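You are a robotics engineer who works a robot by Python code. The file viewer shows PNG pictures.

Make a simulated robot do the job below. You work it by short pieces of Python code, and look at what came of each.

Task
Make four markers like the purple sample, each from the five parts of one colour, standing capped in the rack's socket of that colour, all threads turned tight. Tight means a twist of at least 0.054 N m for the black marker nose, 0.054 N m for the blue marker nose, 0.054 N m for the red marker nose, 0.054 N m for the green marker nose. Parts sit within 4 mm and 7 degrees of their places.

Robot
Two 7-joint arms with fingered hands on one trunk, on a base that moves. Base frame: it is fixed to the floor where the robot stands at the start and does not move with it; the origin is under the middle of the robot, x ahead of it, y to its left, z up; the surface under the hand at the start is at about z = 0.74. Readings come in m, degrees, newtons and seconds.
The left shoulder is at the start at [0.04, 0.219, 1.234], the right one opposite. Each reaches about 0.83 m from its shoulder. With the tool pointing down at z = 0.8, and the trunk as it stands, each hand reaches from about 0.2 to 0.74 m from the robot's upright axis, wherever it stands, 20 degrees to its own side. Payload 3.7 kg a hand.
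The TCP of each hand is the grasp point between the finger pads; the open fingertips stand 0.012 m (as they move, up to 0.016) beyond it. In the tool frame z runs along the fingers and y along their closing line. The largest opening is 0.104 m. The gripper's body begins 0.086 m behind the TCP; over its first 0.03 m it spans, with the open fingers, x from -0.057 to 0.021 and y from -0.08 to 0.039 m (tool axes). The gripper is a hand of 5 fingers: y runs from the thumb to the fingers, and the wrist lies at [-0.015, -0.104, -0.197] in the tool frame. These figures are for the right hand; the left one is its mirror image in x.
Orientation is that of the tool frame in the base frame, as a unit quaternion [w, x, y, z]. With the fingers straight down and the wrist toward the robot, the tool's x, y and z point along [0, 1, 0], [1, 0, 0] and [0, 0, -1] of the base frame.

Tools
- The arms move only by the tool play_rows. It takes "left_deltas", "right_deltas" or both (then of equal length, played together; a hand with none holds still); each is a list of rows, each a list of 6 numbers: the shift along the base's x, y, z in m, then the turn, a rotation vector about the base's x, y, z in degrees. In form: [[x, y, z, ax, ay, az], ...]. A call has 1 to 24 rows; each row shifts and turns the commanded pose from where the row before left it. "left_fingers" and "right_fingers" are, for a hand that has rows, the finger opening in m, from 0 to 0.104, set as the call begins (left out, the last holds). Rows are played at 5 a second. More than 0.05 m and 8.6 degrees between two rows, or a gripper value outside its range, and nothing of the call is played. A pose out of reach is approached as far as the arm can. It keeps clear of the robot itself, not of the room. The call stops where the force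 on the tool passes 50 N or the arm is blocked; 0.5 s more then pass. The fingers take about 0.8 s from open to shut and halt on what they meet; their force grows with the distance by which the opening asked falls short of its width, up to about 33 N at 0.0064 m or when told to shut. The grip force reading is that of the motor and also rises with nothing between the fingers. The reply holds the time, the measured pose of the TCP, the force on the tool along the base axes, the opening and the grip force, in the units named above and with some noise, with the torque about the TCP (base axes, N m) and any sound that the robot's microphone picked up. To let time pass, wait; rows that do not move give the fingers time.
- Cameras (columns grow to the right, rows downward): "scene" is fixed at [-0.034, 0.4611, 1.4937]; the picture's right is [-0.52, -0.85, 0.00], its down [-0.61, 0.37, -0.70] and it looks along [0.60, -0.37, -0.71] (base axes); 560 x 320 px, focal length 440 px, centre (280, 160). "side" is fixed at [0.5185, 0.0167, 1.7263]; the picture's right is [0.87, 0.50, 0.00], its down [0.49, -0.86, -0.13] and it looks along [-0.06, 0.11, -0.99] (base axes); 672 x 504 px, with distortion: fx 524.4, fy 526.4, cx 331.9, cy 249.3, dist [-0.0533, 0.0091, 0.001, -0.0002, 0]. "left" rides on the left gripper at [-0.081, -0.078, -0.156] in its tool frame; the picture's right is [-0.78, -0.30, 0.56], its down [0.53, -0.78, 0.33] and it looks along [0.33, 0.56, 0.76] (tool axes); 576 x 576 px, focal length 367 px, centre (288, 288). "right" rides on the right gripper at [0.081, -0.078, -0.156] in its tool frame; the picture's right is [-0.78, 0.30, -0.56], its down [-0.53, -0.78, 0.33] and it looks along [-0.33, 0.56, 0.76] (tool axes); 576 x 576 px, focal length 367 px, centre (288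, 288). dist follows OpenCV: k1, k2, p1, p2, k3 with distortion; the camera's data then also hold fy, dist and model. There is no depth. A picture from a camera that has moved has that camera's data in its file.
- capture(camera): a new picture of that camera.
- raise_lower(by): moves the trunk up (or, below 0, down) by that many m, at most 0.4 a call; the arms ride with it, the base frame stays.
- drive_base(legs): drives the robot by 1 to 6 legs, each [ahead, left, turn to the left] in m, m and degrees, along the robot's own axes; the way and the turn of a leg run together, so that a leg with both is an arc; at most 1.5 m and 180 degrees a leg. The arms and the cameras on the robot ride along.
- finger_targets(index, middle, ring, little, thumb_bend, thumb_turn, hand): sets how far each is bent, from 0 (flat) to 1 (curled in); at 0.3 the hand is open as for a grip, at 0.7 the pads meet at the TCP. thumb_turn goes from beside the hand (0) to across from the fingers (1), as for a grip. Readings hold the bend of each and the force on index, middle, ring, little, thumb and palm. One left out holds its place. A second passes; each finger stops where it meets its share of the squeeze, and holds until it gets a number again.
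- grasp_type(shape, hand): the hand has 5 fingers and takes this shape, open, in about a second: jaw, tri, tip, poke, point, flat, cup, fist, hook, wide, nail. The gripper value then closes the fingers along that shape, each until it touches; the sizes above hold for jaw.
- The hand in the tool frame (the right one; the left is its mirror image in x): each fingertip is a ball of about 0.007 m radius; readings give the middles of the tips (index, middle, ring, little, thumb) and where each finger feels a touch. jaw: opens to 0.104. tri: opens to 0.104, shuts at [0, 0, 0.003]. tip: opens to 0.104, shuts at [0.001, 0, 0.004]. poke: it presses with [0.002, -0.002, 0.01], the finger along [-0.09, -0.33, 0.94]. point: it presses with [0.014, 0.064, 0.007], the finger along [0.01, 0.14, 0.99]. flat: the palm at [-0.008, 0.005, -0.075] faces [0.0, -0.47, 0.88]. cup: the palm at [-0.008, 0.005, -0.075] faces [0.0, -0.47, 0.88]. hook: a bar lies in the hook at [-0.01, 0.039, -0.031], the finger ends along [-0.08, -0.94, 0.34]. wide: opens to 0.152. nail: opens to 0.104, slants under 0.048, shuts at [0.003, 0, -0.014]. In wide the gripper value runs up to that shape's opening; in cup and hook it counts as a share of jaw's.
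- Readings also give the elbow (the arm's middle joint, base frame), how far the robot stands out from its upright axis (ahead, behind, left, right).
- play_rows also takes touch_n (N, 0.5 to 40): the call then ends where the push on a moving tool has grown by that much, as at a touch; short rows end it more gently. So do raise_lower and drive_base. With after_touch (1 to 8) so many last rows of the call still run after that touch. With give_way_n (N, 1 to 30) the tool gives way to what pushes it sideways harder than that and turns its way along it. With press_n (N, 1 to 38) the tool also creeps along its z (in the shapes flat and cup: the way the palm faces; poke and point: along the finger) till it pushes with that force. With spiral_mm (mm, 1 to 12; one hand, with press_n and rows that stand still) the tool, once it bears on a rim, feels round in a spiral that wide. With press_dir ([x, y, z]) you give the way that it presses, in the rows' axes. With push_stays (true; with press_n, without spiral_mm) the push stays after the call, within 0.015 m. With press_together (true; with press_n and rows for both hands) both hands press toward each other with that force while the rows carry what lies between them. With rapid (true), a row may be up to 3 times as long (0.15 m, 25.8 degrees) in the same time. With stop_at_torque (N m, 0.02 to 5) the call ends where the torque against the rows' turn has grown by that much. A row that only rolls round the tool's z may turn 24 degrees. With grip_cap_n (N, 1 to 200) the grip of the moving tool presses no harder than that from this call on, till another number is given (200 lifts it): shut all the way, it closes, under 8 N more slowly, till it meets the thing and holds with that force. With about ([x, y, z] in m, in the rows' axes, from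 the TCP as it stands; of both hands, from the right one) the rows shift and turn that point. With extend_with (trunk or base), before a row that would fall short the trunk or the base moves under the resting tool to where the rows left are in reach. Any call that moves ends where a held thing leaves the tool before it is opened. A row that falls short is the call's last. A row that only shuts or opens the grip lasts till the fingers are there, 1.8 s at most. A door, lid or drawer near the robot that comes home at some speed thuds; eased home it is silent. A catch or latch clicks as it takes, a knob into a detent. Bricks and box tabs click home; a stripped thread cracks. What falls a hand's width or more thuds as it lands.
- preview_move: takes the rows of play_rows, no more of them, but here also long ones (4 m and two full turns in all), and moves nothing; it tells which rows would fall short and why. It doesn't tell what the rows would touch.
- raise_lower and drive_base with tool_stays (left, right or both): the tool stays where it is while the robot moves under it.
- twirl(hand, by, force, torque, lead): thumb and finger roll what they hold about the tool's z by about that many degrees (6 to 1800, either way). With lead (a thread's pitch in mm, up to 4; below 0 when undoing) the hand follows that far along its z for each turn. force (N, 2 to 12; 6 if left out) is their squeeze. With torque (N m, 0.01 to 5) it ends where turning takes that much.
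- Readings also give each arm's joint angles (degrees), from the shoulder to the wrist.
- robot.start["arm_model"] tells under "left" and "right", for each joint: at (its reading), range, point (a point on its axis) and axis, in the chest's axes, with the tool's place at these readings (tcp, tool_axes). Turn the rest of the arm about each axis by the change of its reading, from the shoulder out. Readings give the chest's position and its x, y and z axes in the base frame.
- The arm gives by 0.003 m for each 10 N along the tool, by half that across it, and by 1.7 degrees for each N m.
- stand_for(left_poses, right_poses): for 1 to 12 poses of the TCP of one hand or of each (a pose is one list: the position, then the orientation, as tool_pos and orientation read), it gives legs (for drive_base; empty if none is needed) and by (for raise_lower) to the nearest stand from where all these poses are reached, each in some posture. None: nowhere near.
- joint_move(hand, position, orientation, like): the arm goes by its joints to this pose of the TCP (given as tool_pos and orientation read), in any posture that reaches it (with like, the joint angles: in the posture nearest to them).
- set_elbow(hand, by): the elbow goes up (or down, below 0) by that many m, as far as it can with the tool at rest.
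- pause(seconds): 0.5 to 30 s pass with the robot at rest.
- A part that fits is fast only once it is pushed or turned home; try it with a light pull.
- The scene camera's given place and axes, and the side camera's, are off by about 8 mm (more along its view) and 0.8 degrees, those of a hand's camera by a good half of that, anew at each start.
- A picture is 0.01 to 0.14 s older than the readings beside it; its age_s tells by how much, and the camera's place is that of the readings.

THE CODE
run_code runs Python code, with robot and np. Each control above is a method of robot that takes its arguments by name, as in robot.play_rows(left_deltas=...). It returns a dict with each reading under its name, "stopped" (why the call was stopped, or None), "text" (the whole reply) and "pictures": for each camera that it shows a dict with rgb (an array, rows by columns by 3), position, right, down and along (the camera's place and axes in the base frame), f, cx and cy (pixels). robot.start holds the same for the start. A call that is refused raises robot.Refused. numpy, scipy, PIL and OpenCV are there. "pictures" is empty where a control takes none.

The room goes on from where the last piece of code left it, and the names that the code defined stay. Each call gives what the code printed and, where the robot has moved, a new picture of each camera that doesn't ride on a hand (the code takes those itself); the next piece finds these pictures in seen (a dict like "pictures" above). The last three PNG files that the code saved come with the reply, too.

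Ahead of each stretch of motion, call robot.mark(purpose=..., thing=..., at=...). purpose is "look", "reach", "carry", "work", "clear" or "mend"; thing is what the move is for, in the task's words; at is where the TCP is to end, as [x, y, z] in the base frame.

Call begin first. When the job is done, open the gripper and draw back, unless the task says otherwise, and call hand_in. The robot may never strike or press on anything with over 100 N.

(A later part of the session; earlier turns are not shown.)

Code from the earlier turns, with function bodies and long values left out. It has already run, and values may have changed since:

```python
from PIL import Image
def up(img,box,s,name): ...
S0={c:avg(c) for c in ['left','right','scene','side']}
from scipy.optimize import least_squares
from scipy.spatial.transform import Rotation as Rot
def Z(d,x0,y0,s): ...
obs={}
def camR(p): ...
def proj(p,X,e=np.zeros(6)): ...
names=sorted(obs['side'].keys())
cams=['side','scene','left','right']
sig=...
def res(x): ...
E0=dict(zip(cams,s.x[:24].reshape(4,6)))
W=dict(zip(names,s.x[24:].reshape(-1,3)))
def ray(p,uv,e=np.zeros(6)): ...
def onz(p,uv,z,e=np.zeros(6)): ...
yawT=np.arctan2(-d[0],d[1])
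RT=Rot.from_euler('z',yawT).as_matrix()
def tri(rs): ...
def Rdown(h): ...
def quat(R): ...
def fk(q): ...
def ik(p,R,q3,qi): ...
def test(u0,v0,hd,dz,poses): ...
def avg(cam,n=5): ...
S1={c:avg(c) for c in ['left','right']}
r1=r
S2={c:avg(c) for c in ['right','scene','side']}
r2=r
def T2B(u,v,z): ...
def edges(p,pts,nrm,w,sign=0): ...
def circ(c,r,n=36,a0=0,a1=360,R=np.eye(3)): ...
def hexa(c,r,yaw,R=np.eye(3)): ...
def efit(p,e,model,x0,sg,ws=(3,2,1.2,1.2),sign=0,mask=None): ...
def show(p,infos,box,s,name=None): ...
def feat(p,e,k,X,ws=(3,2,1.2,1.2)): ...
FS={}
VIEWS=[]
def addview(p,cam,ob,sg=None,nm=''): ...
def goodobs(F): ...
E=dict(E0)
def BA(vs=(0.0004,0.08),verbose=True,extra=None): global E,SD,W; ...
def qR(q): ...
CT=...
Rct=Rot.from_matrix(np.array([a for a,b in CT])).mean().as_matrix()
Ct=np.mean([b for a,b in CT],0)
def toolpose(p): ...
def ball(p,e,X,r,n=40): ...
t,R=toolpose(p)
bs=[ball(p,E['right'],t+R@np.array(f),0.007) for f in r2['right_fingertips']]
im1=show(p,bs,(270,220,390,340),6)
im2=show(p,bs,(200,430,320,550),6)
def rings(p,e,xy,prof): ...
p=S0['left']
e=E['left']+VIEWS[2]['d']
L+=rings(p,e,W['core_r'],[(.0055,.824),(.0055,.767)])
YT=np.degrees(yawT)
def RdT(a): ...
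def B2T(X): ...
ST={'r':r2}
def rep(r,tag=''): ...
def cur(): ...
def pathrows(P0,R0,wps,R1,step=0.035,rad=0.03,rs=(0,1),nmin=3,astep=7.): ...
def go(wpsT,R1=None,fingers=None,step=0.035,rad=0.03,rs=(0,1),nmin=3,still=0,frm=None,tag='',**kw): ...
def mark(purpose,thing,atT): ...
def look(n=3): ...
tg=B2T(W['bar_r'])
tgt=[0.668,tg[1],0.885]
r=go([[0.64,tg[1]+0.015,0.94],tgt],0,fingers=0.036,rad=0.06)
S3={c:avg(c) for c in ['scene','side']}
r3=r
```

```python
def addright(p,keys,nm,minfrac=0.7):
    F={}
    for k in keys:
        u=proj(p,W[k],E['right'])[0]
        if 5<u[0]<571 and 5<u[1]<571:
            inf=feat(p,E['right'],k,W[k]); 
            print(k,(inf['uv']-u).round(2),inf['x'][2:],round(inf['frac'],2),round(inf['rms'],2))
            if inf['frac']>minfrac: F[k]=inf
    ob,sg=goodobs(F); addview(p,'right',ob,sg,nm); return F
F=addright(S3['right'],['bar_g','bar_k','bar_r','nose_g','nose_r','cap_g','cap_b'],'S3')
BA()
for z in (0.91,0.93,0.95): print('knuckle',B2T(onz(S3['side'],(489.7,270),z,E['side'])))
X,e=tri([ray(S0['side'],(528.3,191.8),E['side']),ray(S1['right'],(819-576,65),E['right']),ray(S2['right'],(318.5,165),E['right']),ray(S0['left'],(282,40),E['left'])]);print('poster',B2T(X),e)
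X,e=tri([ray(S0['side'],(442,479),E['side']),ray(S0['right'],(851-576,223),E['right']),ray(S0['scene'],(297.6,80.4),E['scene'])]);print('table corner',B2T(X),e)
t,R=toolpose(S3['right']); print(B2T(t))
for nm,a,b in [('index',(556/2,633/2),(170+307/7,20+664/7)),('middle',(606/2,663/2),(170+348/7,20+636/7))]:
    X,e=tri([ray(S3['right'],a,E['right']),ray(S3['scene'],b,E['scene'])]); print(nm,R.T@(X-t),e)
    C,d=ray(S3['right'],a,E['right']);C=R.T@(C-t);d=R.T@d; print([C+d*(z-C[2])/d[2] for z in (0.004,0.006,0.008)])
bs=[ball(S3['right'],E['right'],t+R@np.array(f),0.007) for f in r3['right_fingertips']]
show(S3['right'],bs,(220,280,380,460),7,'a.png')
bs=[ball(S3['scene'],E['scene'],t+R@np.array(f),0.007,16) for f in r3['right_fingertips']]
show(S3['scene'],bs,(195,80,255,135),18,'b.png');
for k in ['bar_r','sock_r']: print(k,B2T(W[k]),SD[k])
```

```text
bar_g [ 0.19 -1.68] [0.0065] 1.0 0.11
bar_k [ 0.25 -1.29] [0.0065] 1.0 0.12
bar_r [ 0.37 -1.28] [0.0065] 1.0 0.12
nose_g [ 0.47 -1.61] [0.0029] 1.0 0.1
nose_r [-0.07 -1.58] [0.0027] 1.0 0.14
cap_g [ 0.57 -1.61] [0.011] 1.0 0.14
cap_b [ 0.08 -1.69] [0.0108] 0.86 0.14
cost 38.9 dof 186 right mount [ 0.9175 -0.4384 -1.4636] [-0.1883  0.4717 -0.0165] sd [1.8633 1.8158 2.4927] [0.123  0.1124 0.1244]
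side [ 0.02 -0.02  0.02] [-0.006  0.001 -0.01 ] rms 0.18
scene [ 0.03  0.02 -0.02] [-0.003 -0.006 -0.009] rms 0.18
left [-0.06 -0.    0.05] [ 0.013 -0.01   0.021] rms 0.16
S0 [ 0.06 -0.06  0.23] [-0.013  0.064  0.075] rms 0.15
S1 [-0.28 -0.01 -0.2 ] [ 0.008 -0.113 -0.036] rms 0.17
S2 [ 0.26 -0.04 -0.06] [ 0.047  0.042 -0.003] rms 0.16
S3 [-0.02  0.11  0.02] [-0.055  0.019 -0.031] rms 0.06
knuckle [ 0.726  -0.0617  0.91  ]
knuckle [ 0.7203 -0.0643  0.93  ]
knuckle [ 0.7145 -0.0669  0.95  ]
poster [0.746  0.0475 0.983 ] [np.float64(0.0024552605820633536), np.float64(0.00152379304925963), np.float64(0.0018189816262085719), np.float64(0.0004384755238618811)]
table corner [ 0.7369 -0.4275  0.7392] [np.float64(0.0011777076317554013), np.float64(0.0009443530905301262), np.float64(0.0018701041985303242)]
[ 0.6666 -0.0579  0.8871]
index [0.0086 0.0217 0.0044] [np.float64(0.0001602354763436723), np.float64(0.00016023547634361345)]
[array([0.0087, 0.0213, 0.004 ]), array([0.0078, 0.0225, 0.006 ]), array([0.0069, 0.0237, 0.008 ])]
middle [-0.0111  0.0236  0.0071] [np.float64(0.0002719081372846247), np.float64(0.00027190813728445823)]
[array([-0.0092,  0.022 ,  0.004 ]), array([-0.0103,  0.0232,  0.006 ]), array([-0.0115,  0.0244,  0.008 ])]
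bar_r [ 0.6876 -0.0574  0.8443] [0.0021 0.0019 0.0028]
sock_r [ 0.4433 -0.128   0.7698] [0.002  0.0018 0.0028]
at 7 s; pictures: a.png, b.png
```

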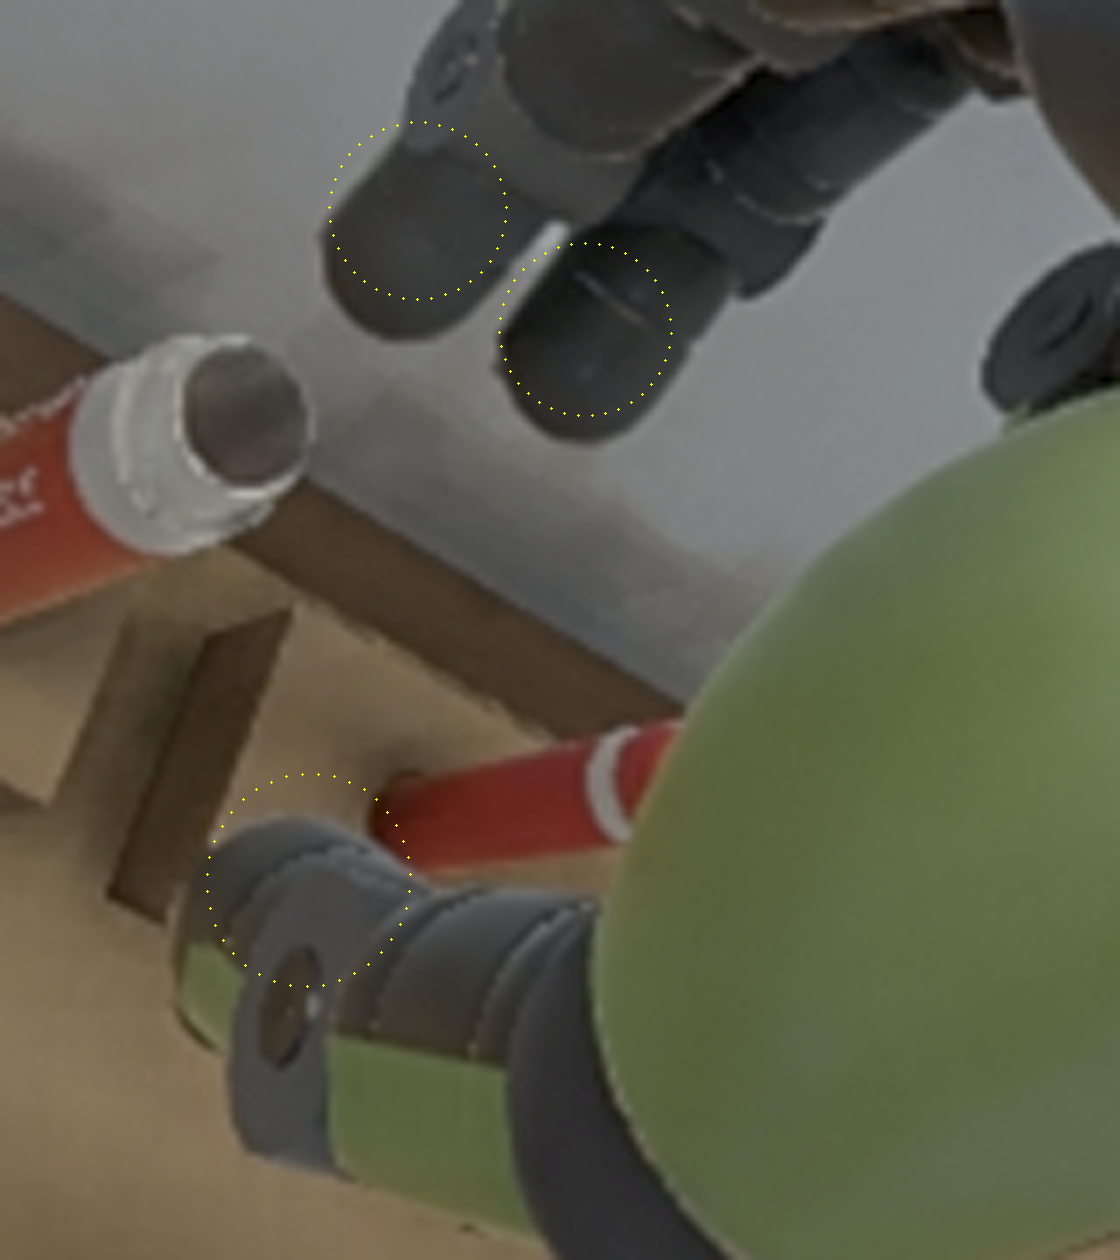

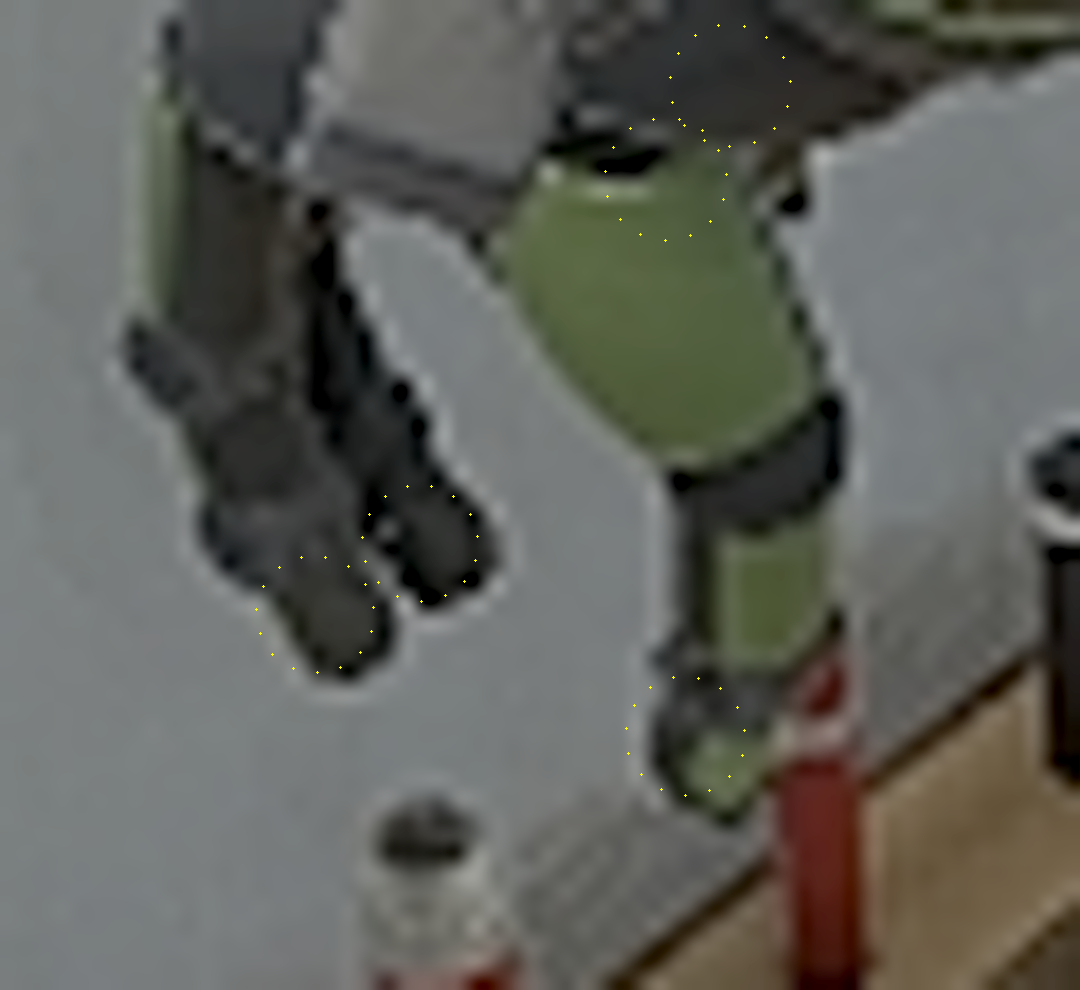

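```python
MP=dict(m=np.array([0.0012,-0.0031,-0.0015]),s=np.array([0.0005,0.0005,0.002]))
extra=lambda EE,X,ix:(EE[3,:3]-MP['m'])/MP['s']
BA(extra=extra,verbose=False)
for k in ['bar_r','bar_k','bar_g','bar_b','sock_r','bc1','bc2']: print(k,B2T(W[k]),SD[k])
def RdT(a,lean=0): return Rdown(a+YT)@Rot.from_euler('x',-lean,degrees=True).as_matrix()
print(RT.T@RdT(0,5))
b=B2T(W['bar_r']); tgt=[b[0]-0.001,b[1],b[2]-0.020]
rows=pathrows(*cur(),[RT@np.array([tgt[0],tgt[1],0.868]),RT@np.array(tgt)],RdT(0,5),0.02,0.012,(0,0.5))
print(robot.preview_move(right_deltas=rows)['text'])
a=robot.capture(camera='right')['pictures']['right'];b2=robot.capture(camera='right')['pictures']['right'];print(np.std(a['rgb'].astype(float)-b2['rgb']),a['age_s'],b2['age_s'])
```

```text
cost 39.9 dof 189 right mount [ 1.197  -2.9188 -1.6654] [-0.1765  0.4294 -0.0697] sd [0.4816 0.4951 1.5311] [0.1218 0.1066 0.1137]
bar_r [ 0.6896 -0.0561  0.8452] [0.0014 0.0009 0.0015]
bar_k [ 0.6893 -0.0013  0.8453] [0.0014 0.0008 0.0015]
bar_g [0.689  0.0537 0.8453] [0.0013 0.0008 0.0015]
bar_b [0.6887 0.1086 0.8453] [0.0013 0.0009 0.0015]
sock_r [ 0.4452 -0.127   0.7708] [0.0013 0.0008 0.0016]
bc1 [0.5155 0.142  0.7479] [0.0014 0.0009 0.0021]
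bc2 [ 0.517  -0.3257  0.748 ] [0.0018 0.0012 0.0024]
[[ 0.      0.9962  0.0872]
 [ 1.      0.     -0.    ]
 [ 0.      0.0872 -0.9962]]
every row is in reach
right fingertips at the last pose, as now bent (base frame): [[0.684, 0.213, 0.822], [0.69, 0.197, 0.822], [0.661, 0.168, 0.878], [0.664, 0.158, 0.885], [0.639, 0.187, 0.819]]
1.6448748975454708 0.026 0.026
at 7 s; pictures: scene, side
```

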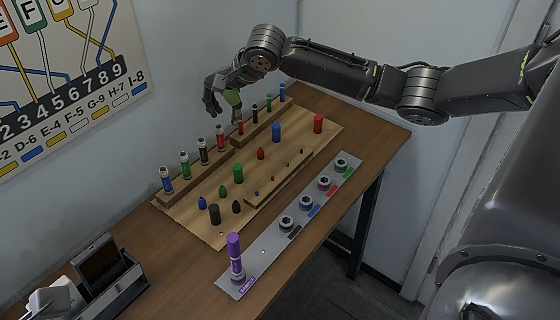

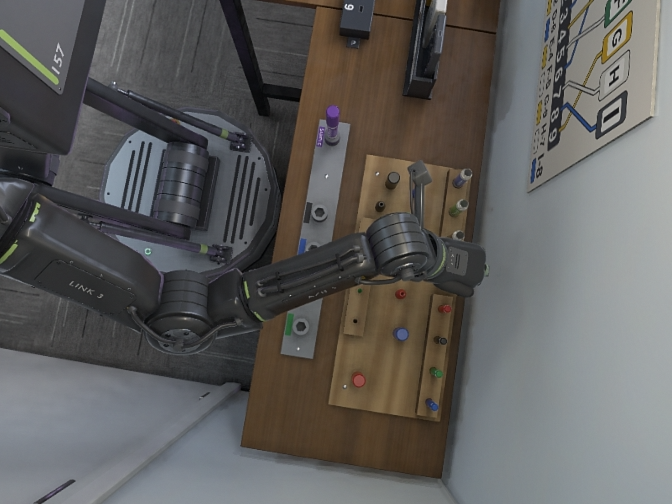

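```python
mark('reach','red marker barrel',tgt)
r=go([[tgt[0],tgt[1],0.868],tgt],RdT(0,5),fingers=0.030,step=0.018,rad=0.012,rs=(0,0.5))
pA=look();rA=r;t,R=toolpose(pA);print(B2T(t),r['right_fingertips'],CT[-1][1])
bs=[ball(pA,E['right'],t+R@np.array(f),0.007) for f in r['right_fingertips']]+rings(pA,E['right'],W['bar_r'],[(.0065,W['bar_r'][2]),(.009,.835),(.009,.772)])
show(pA,bs,(200,280,380,460),6,'a.png');
```

```text
t 8.9 stop None | T [ 0.6884 -0.0569  0.8246] hd -0.2 tilt [ 4.92 -0.11] | F [-0.1  0.3 -0.9] M [ 0.02 -0.04  0.  ] | w 0.0288 g 0.0 [0.0, 0.1, 0.0, 0.0, 0.1, 0.0] | elb [ 0.295 -0.182  1.01 ]
    right joints allow a turn about the tool's z of : [70.0, -70.0]
[ 0.6884 -0.0573  0.8241] [[0.0072, 0.0213, 0.0044], [-0.0088, 0.0216, 0.0041], [-0.0248, -0.0068, -0.0554], [-0.0375, -0.0075, -0.061], [0.0003, -0.0221, 0.0034]] [ 0.0815 -0.0767 -0.1547]
at 9 s; pictures: scene, side, a.png
```

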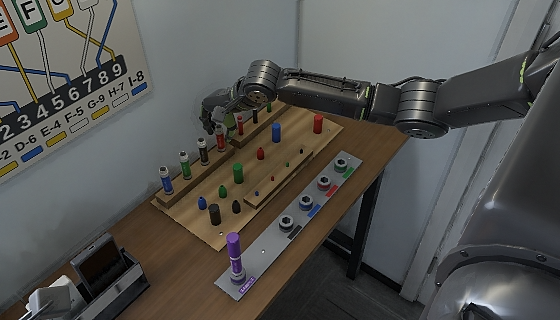

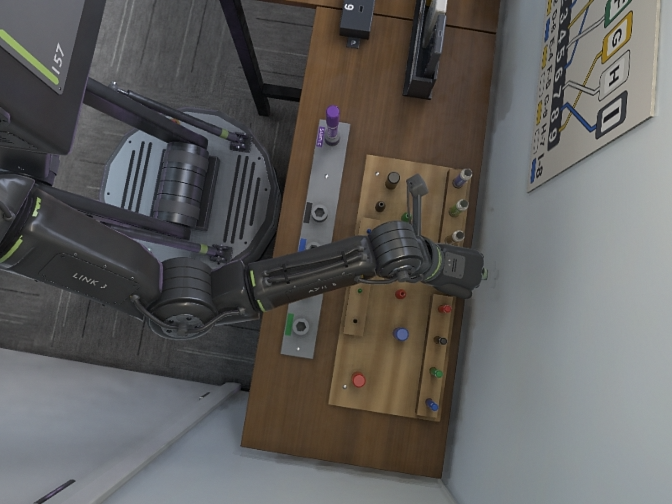

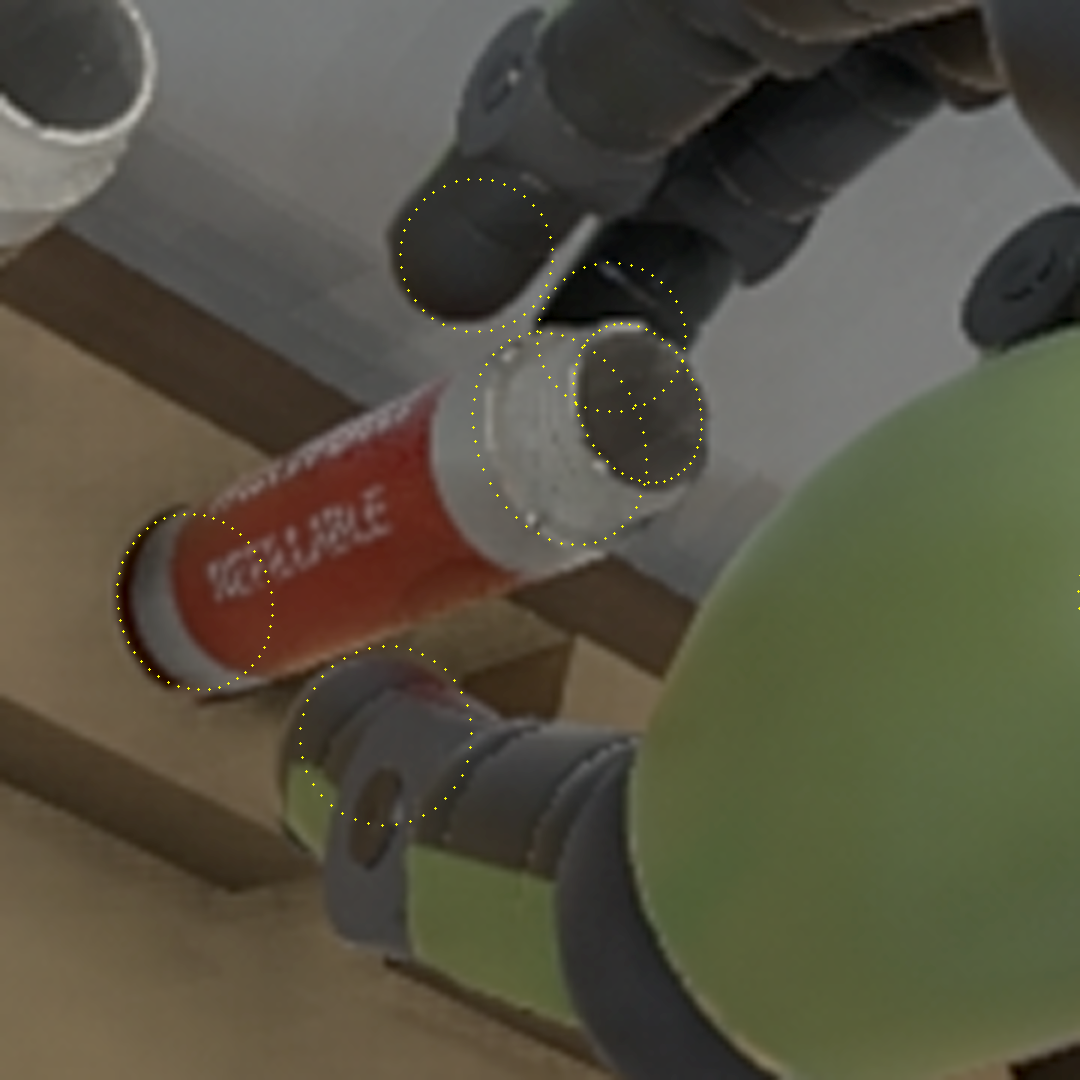

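```python
def axR(ax):
    ax=ax/np.linalg.norm(ax); v=np.cross([0,0,1.],ax); s=np.linalg.norm(v)
    return np.eye(3) if s<1e-12 else Rot.from_rotvec(v/s*np.arctan2(s,ax[2])).as_matrix()
def rev(top,ax,C,items):
    # items: ('c',r,s,half angle seen, 'near'/'far') circle at depth s under top ; ('s',r0,s0,r1,s1,sides) silhouette
    R=axR(ax); ax=R[:,2]; c=R.T@(C-top); az=np.degrees(np.arctan2(c[1],c[0])); D=np.hypot(c[0],c[1]); Xs=[];Ts=[]
    for it in items:
        if it[0]=='c':
            _,r,s,a0,a1,n=it; X,t=circ(top-ax*s,r,n,az+a0,az+a1,R)
        else:
            _,r0,s0,r1,s1,sides,n=it; X=[];t=[]
            k=(r1-r0)/(s1-s0); rc=r0+k*(-c[2]-s0); ph=np.arccos(np.clip(rc/D,-1,1))
            for sd in sides:
                a=np.radians(az)+sd*ph; d=R@np.array([np.cos(a),np.sin(a),0]); A=top-ax*s0+r0*d;B=top-ax*s1+r1*d
                X.append(A+np.linspace(0,1,n)[:,None]*(B-A)); t.append(np.tile((B-A)/np.linalg.norm(B-A),(n,1)))
            X=np.concatenate(X);t=np.concatenate(t)
        Xs.append(X);Ts.append(t)
    return np.concatenate(Xs),np.concatenate(Ts)
def camC(p,e): return ray(p,(288,288),e)[0]
def baritems(rh,rb,s1,s2): return [('c',rh,0,-180,180,30),('c',rb,s1,-70,75,16),('c',rb,s2,-65,70,14),('s',rb,s1+.003,rb,s2-.003,(1,-1),14)]
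ZB=W['bar_r'][2]
for p,k in [(pA,'bar_r'),(S3['right'],'bar_r'),(S3['right'],'bar_k'),(S3['right'],'bar_g')]:
    C=camC(p,E['right'])
    x,inf=efit(p,E['right'],lambda x:rev(np.array([x[0],x[1],ZB]),np.array([0,0,1.]),C,baritems(*x[2:])),[*W[k][:2],.0065,.009,.017,.066],[.002,.002,.0003,.0004,.003,.003])
    print(k,B2T([x[0],x[1],ZB]),x[2:]*1e3,inf['frac'],inf['rms'])
    if p is pA: show(p,[inf],(200,300,340,420),8,'a.png')
```

```text
bar_r [ 0.6894 -0.0567  0.8452] [ 6.7807  9.6937 16.2628 69.7852] 0.8068181818181818 0.25207522192849136
bar_r [ 0.6899 -0.056   0.8452] [ 6.509   9.7344 16.2786 69.4524] 0.8522727272727273 0.17420420573635498
bar_k [ 0.6896 -0.001   0.8452] [ 6.4808  9.2385 17.3193 70.2438] 0.8181818181818182 0.18883321448454446
bar_g [0.6894 0.054  0.8452] [ 6.5291  9.3538 16.7657 69.6492] 0.8636363636363636 0.18218075513841636
at 9 s; pictures: a.png
```

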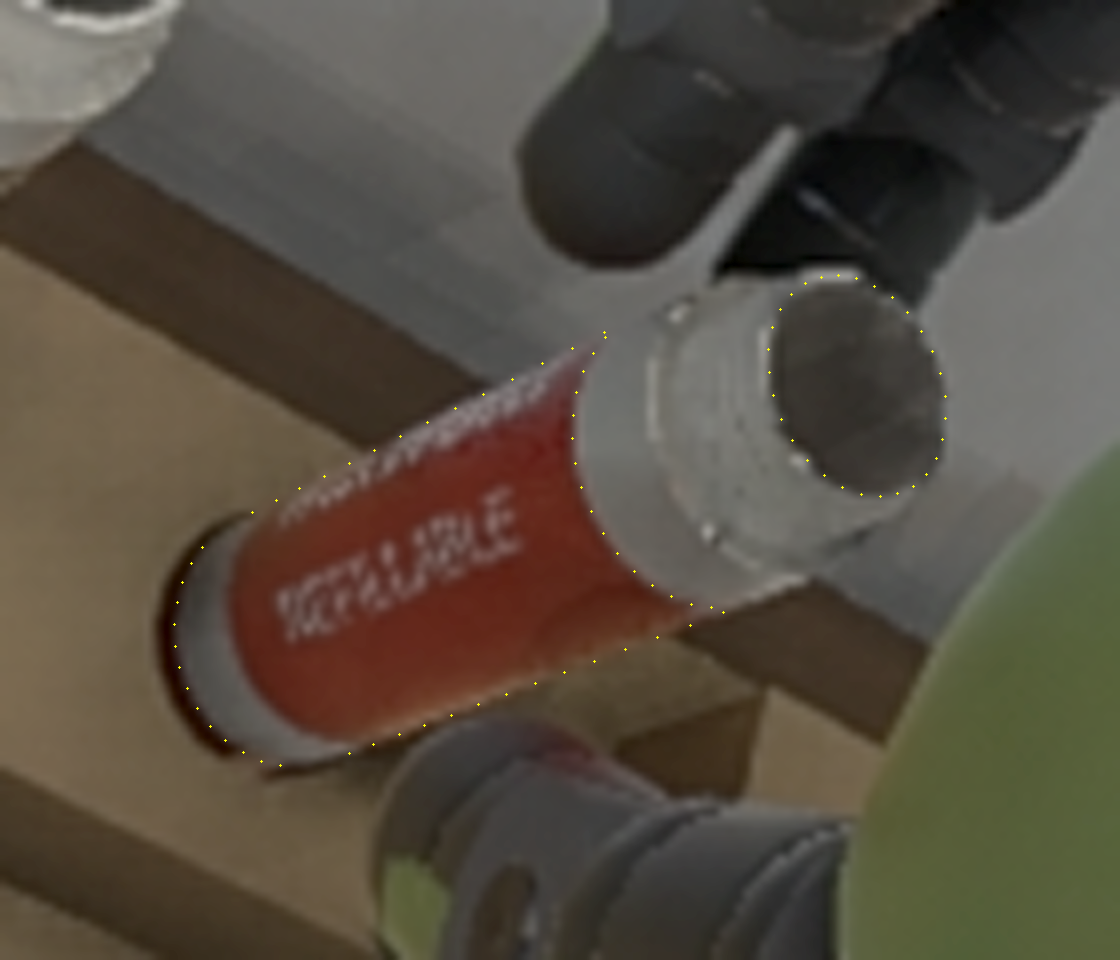

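```python
def baritems(rh=.0065,rb=.0095,s1=.0165,s2=.060,s3=None):
    L=[('c',rh,0,-180,180,30),('c',rb,s1,-60,65,16),('c',rb,s2,-60,65,16),('s',rb,s1+.010,rb,s2-.003,(1,-1),14)]
    if s3: L.append(('c',rb,s3,-60,65,12))
    return L
for p,k in [(pA,'bar_r'),(S3['right'],'bar_r'),(S3['right'],'bar_k'),(S3['right'],'bar_g')]:
    C=camC(p,E['right'])
    x,inf=efit(p,E['right'],lambda x:rev(np.array([x[0],x[1],ZB]),np.array([0,0,1.]),C,baritems(.0065,.0095,*x[2:])),[*W[k][:2],.0165,.060,.0697],[.002,.002,.002,.002,.002],ws=(2,1.5,1.2,1.2))
    print(k,B2T([x[0],x[1],ZB]),x[2:]*1e3,inf['frac'],inf['rms'])
mark('reach','red marker barrel',tgt)
r=rep(robot.play_rows(right_deltas=[[0]*6]*2,right_fingers=0.0,grip_cap_n=14))
print(r['right_fingertips'])
pB=look();rB=r
up(pB['rgb'],(200,280,380,460),6,'a.png')
```

```text
bar_r [ 0.6891 -0.0566  0.8452] [16.146  61.0565 69.587 ] 0.7843137254901961 0.22125535091585688
bar_r [ 0.6899 -0.056   0.8452] [16.7683 61.6409 69.9946] 0.8627450980392157 0.19651308913376
bar_k [ 0.6896 -0.001   0.8452] [16.5972 61.3637 69.4207] 0.8725490196078431 0.19381815620172746
bar_g [0.6894 0.054  0.8452] [16.3648 61.4696 73.6209] 0.8431372549019608 0.20202519812664646
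 t 10.4 stop None | T [ 0.6884 -0.0568  0.8246] hd -0.2 tilt [ 4.92 -0.11] | F [ 0.6 -0.  -0.3] M [ 0.    0.   -0.01] | w 0.0104 g 10.6 [4.2, 6.5, 0.0, 0.0, 10.0, 0.0] | elb [ 0.295 -0.182  1.01 ]
    left_mean force : [0.0, -0.23, -0.01]
    right_mean force : [-0.27, -0.13, 0.01]
    right_touch : [[0.0061, 0.0081, 0.0037], [-0.0053, 0.0089, 0.0043], None, None, [0.0003, -0.0072, 0.0031]]
    right joints allow a turn about the tool's z of : [70.0, -70.0]
[[0.0096, 0.0133, 0.0044], [-0.0088, 0.0126, 0.0034], [-0.0247, -0.007, -0.0585], [-0.0358, -0.0081, -0.0653], [0.0009, -0.0118, 0.0034]]
at 10 s; pictures: scene, side, a.png
```

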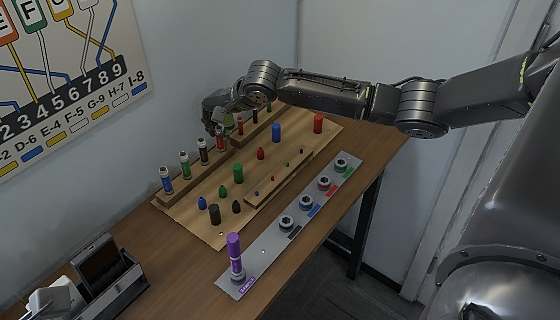

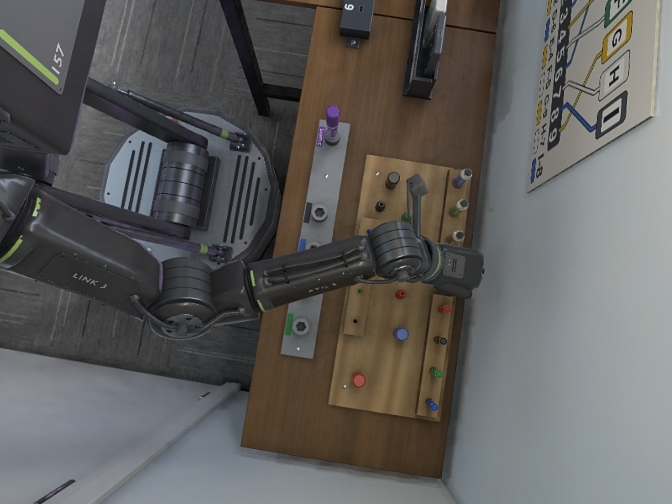

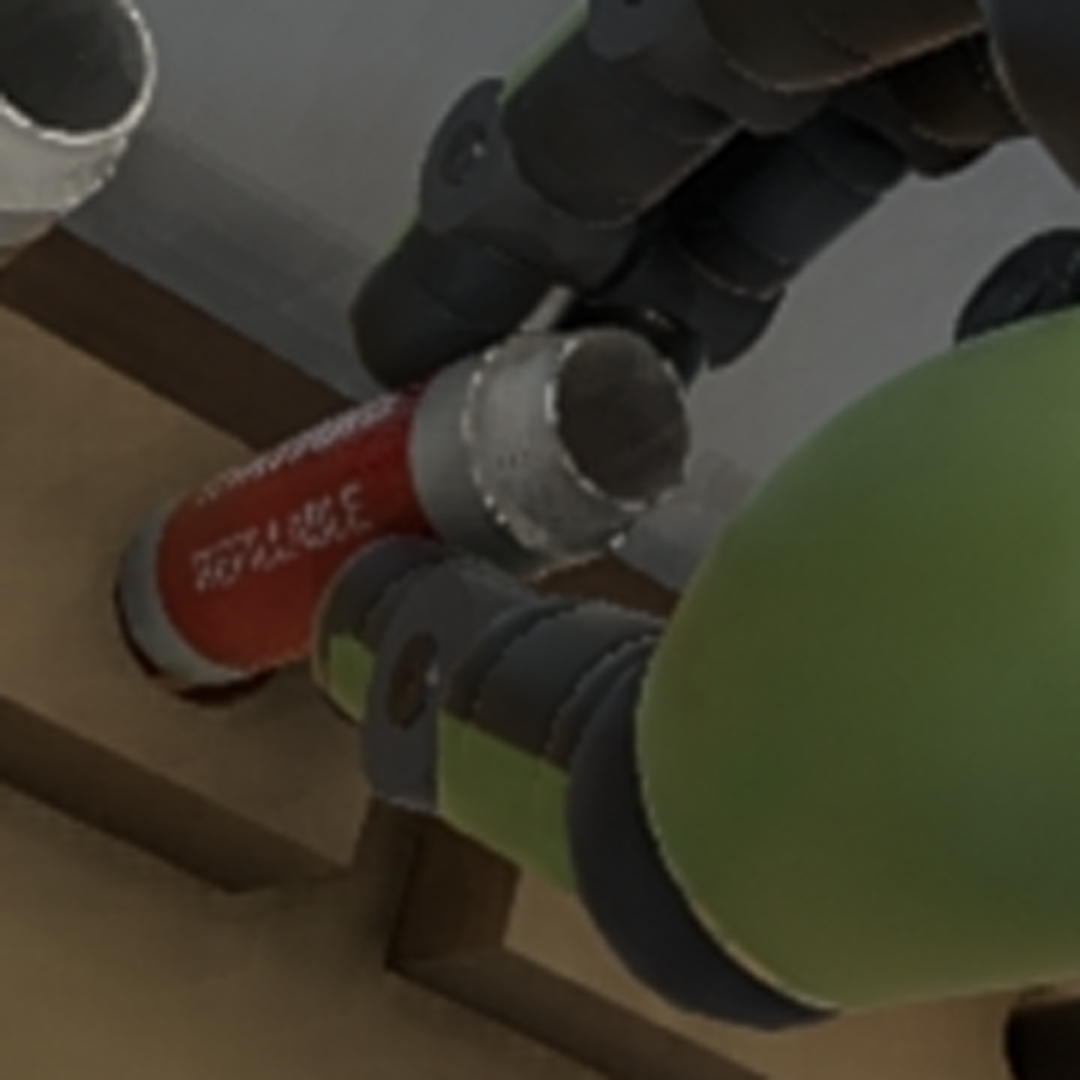

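```python
t,R=cur();tT=B2T(t)
mark('carry','red marker barrel',[0.445,-0.127,0.83])
r=go([[tT[0],tT[1],tT[2]+0.028],[tT[0]-0.02,tT[1]-0.004,tT[2]+0.05]],step=0.018,rad=0.01)
print(r['right_fingertips'],r.get('right_touch'))
pC=look(8);rC=r
BI=baritems(.0065,.0095,.0165,.0614,.0697)
def fitheld(p,items,top0,ax0,sg=(.002,.002,.001,.03,.03),mask=None,ws=(4,2.5,1.5,1.2,1.2)):
    C=camC(p,E['right'])
    m=lambda x:rev(x[:3],np.array([x[3],x[4],1.]),C,items)
    x,inf=efit(p,E['right'],m,[*top0,*(ax0[:2]/ax0[2])],sg,ws=ws,mask=mask)
    ax=np.array([x[3],x[4],1.]);return x[:3],ax/np.linalg.norm(ax),inf
tB,RB=toolpose(pB)
top,ax,inf=fitheld(pB,BI,W['bar_r'],np.array([0,0,1.]),sg=(.002,.002,.0003,.03,.03))
topt=RB.T@(top-tB);axt=RB.T@ax;print('grip: top',topt,'at pads',topt+axt*(0.0035-topt[2])/axt[2],'tilt',np.degrees(B2T(ax)[:2]),inf['frac'],inf['rms'])
t,R=toolpose(pC)
top,ax,inf=fitheld(pC,BI,t+R@topt,R@axt,sg=(.002,.002,.0003,.03,.03))
topt=R.T@(top-t);axt=R.T@ax;print('lift: top',topt,'at pads',topt+axt*(0.0035-topt[2])/axt[2],'tilt',np.degrees(B2T(ax)[:2]),inf['frac'],inf['rms'])
show(pC,[inf],(195,300,335,420),8,'a.png');show(pC,[],(200,350,260,410),18,'b.png');
```

```text
t 12.0 stop None | T [ 0.6694 -0.0613  0.8741] hd -0.2 tilt [ 4.92 -0.11] | F [-0.2  1.1  0.1] M [-0.   -0.01 -0.01] | w 0.01 g 14.5 [6.5, 9.4, 0.0, 0.1, 13.3, 0.0] | elb [ 0.29  -0.207  1.012]
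    right_touch : [[0.006, 0.0086, 0.0028], [-0.0061, 0.0078, 0.0043], None, None, [0.0009, -0.0075, 0.0032]]
    right joints allow a turn about the tool's z of : [90.0, -80.0]
[[0.0084, 0.0127, 0.0039], [-0.0088, 0.0126, 0.0034], [-0.0251, -0.0053, -0.0668], [-0.0373, -0.0049, -0.0711], [0.0006, -0.013, 0.0031]] [[0.006, 0.0086, 0.0028], [-0.0061, 0.0078, 0.0043], None, None, [0.0009, -0.0075, 0.0032]]
grip: top [ 0.0024  0.0008 -0.0214] at pads [ 0.0025 -0.0005  0.0035] tilt [-1.9008 -0.1559] 0.6764705882352942 0.223126854490407
lift: top [ 0.002  -0.0004 -0.0216] at pads [ 0.0025 -0.0012  0.0035] tilt [-3.0966 -1.1229] 0.8725490196078431 0.20636002182199362
at 12 s; pictures: scene, side, a.png, b.png
```

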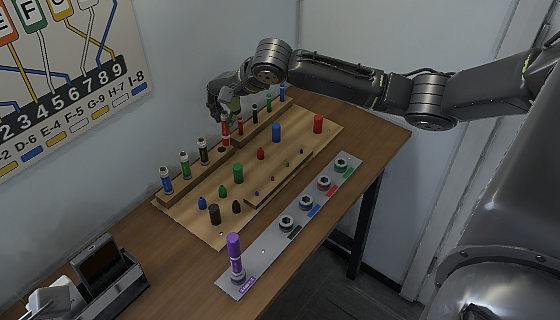

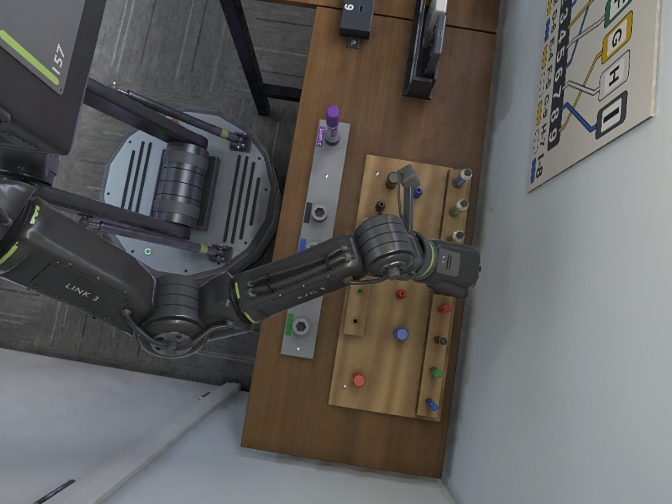

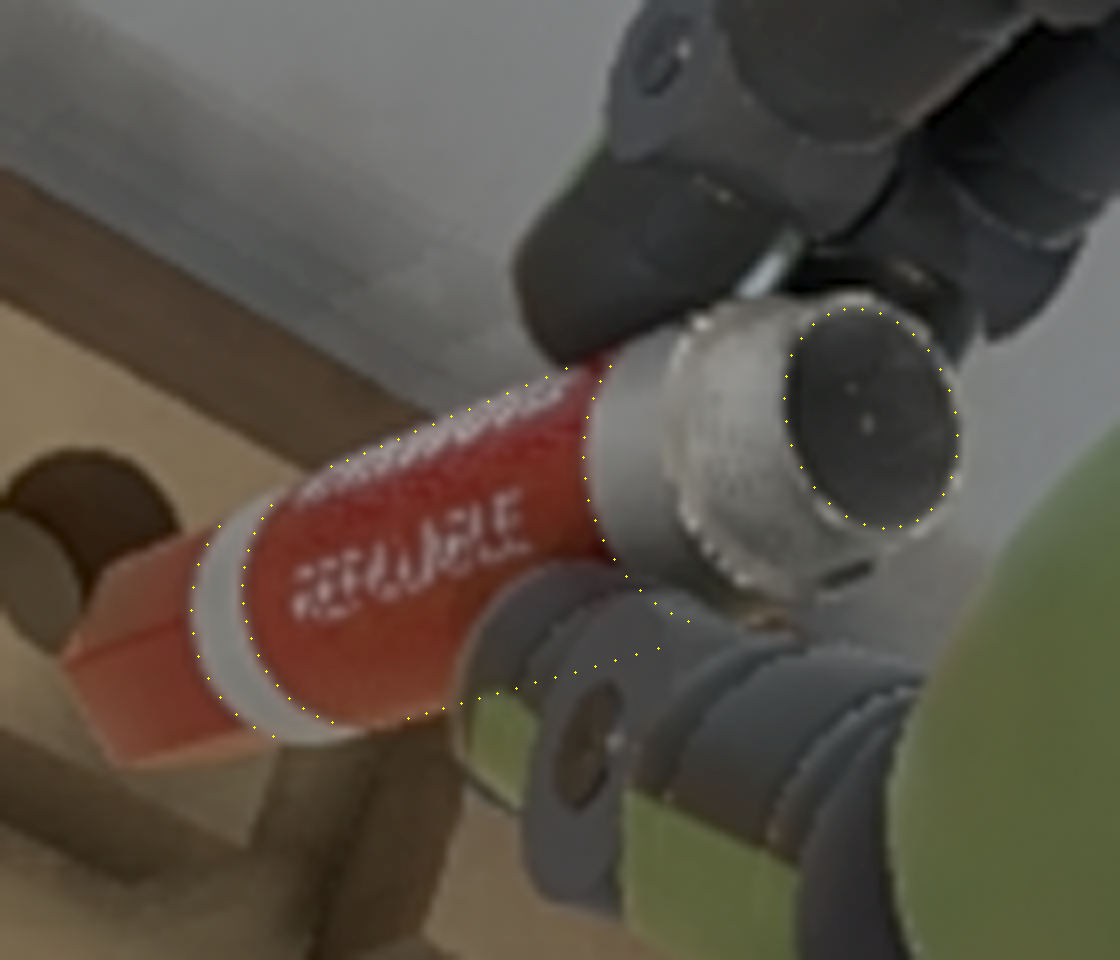

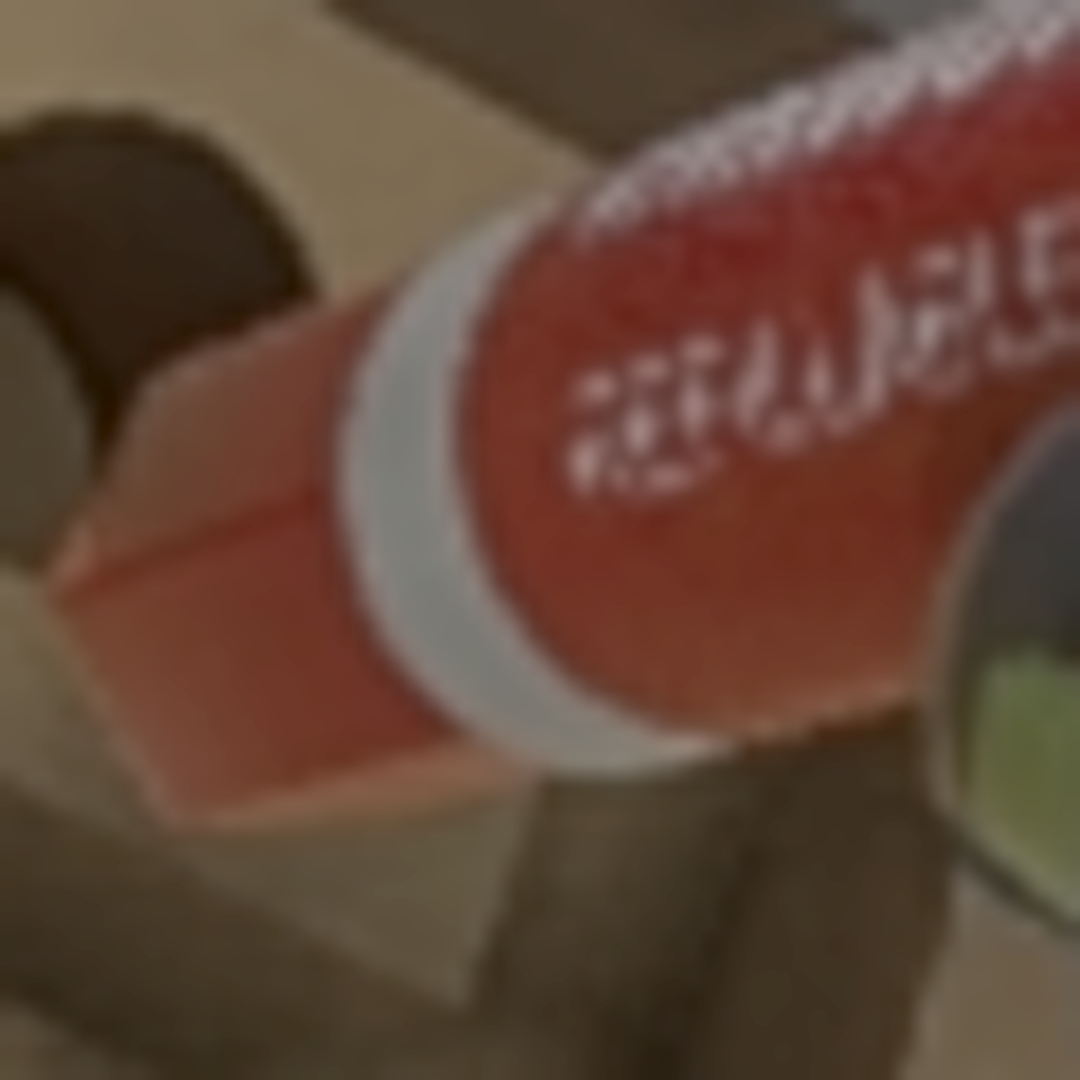

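```python
Zold=W['bar_r'][2]; Eold=E['right'].copy()
MP=dict(m=np.array([0.0012,-0.0020,0.0032]),s=np.array([0.0004,0.0004,0.0008]))
BA(extra=extra,verbose=False)
for k in ['bar_r','bar_k','bar_g','bar_b','sock_r','sock_k','sock_b','sock_g','bc1','bc2']: print(k,B2T(W[k]),SD[k])
ZB=W['bar_r'][2]; topt=topt+Rct.T@(E['right'][:3]-Eold[:3])
def hexfoot(top,ax,C,yaw,rh,L,s0=.079):
    R=axR(ax);ax=R[:,2]; a=yaw+np.radians(np.arange(7)*60); D=np.stack([np.cos(a),np.sin(a),0*a],1)@R.T; V=top-ax*L+rh*D
    return V,D,ax
def barmodel(x,C,faces,sil,rh=None,L=None):
    top=x[:3];ax=np.array([x[3],x[4],1.]); X,t=rev(top,ax,C,BI)
    V,D,ax=hexfoot(top,ax,C,x[5],rh or x[6],L or x[7]); Xs=[X];ts=[t]
    for i in faces:
        Xs.append(V[i]+np.linspace(.15,.85,8)[:,None]*(V[i+1]-V[i])); ts.append(np.tile((V[i+1]-V[i])/np.linalg.norm(V[i+1]-V[i]),(8,1)))
    for i in sil:
        Xs.append(V[i]+np.linspace(.002,.014,8)[:,None]*ax); ts.append(np.tile(ax,(8,1)))
    return np.concatenate(Xs),np.concatenate(ts)
def visible(top,ax,C,yaw,rh,L):
    V,D,ax=hexfoot(top,ax,C,yaw,rh,L); vis=[((D[i]+D[i+1])@(C-(V[i]+V[i+1])/2))/np.linalg.norm(D[i]+D[i+1])/np.linalg.norm(C-V[i]) for i in range(6)]
    faces=[i for i in range(6) if vis[i]>0.06]; sil=[i for i in range(6) if (vis[i]>0)!=(vis[i-1]>0)]; return faces,sil
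t,R=toolpose(pC);C=camC(pC,E['right'])
top,ax,inf=fitheld(pC,BI,t+R@topt,R@axt,sg=(.002,.002,.0003,.03,.03))
# corners picked by eye
cs=[(200+148/18,350+378/18),(200+45/18,350+597/18),(200+178/18,350+832/18)]
def f(y):
    V,_,_=hexfoot(top,ax,C,y[0],y[1],y[2]); return (proj(pC,V[:3],E['right'])-np.array(cs)).ravel()
s=least_squares(f,[yawT+np.radians(80),.009,.096],x_scale=[1,.01,.01]);print(np.degrees(s.x[0]-yawT),s.x[1:],s.fun)
fa,si=visible(top,ax,C,*s.x)
x,inf=efit(pC,E['right'],lambda x:barmodel(x,C,fa,si),[*top,*(ax[:2]/ax[2]),*s.x],[.002,.002,.0003,.03,.03,.1,.0005,.002],ws=(1.5,1.2,1.2))
print('yaw',np.degrees(x[5]-yawT),'rh,L',x[6:],'tilt',np.degrees(RT.T[:2,:2]@x[3:5]),inf['frac'],inf['rms'],'top tool',R.T@(x[:3]-t))
show(pC,[inf],(195,300,335,420),8,'a.png');xC=x
```

```text
cost 41.2 dof 189 right mount [ 1.1386 -1.9168  2.6785] [-0.1905  0.4243 -0.03  ] sd [0.392  0.3937 0.8152] [0.1225 0.1067 0.1139]
bar_r [ 0.6912 -0.0582  0.8413] [0.0011 0.0008 0.001 ]
bar_k [ 0.691  -0.0033  0.8413] [0.0011 0.0008 0.001 ]
bar_g [0.6908 0.0516 0.8414] [0.001  0.0008 0.001 ]
bar_b [0.6905 0.1066 0.8413] [0.0011 0.0008 0.001 ]
sock_r [ 0.4465 -0.1291  0.7667] [0.0011 0.0008 0.0011]
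sock_k [0.4462 0.0109 0.7667] [0.001  0.0007 0.0011]
sock_b [ 0.4464 -0.0591  0.7667] [0.001  0.0007 0.0011]
sock_g [ 0.4467 -0.1991  0.7666] [0.0012 0.0008 0.0011]
bc1 [0.5172 0.1402 0.7437] [0.0011 0.0008 0.0018]
bc2 [ 0.5183 -0.328   0.7437] [0.0016 0.0012 0.0021]
58.72658942783372 [0.0093 0.0938] [ 0.1647 -0.2237 -0.088   0.433  -0.0911 -0.2666]
yaw 57.63797757890669 rh,L [0.0094 0.0942] tilt [-3.1287 -1.0701] 0.8732394366197183 0.20780190033058654 top tool [ 0.0002  0.0011 -0.0182]
at 12 s; pictures: a.png
```

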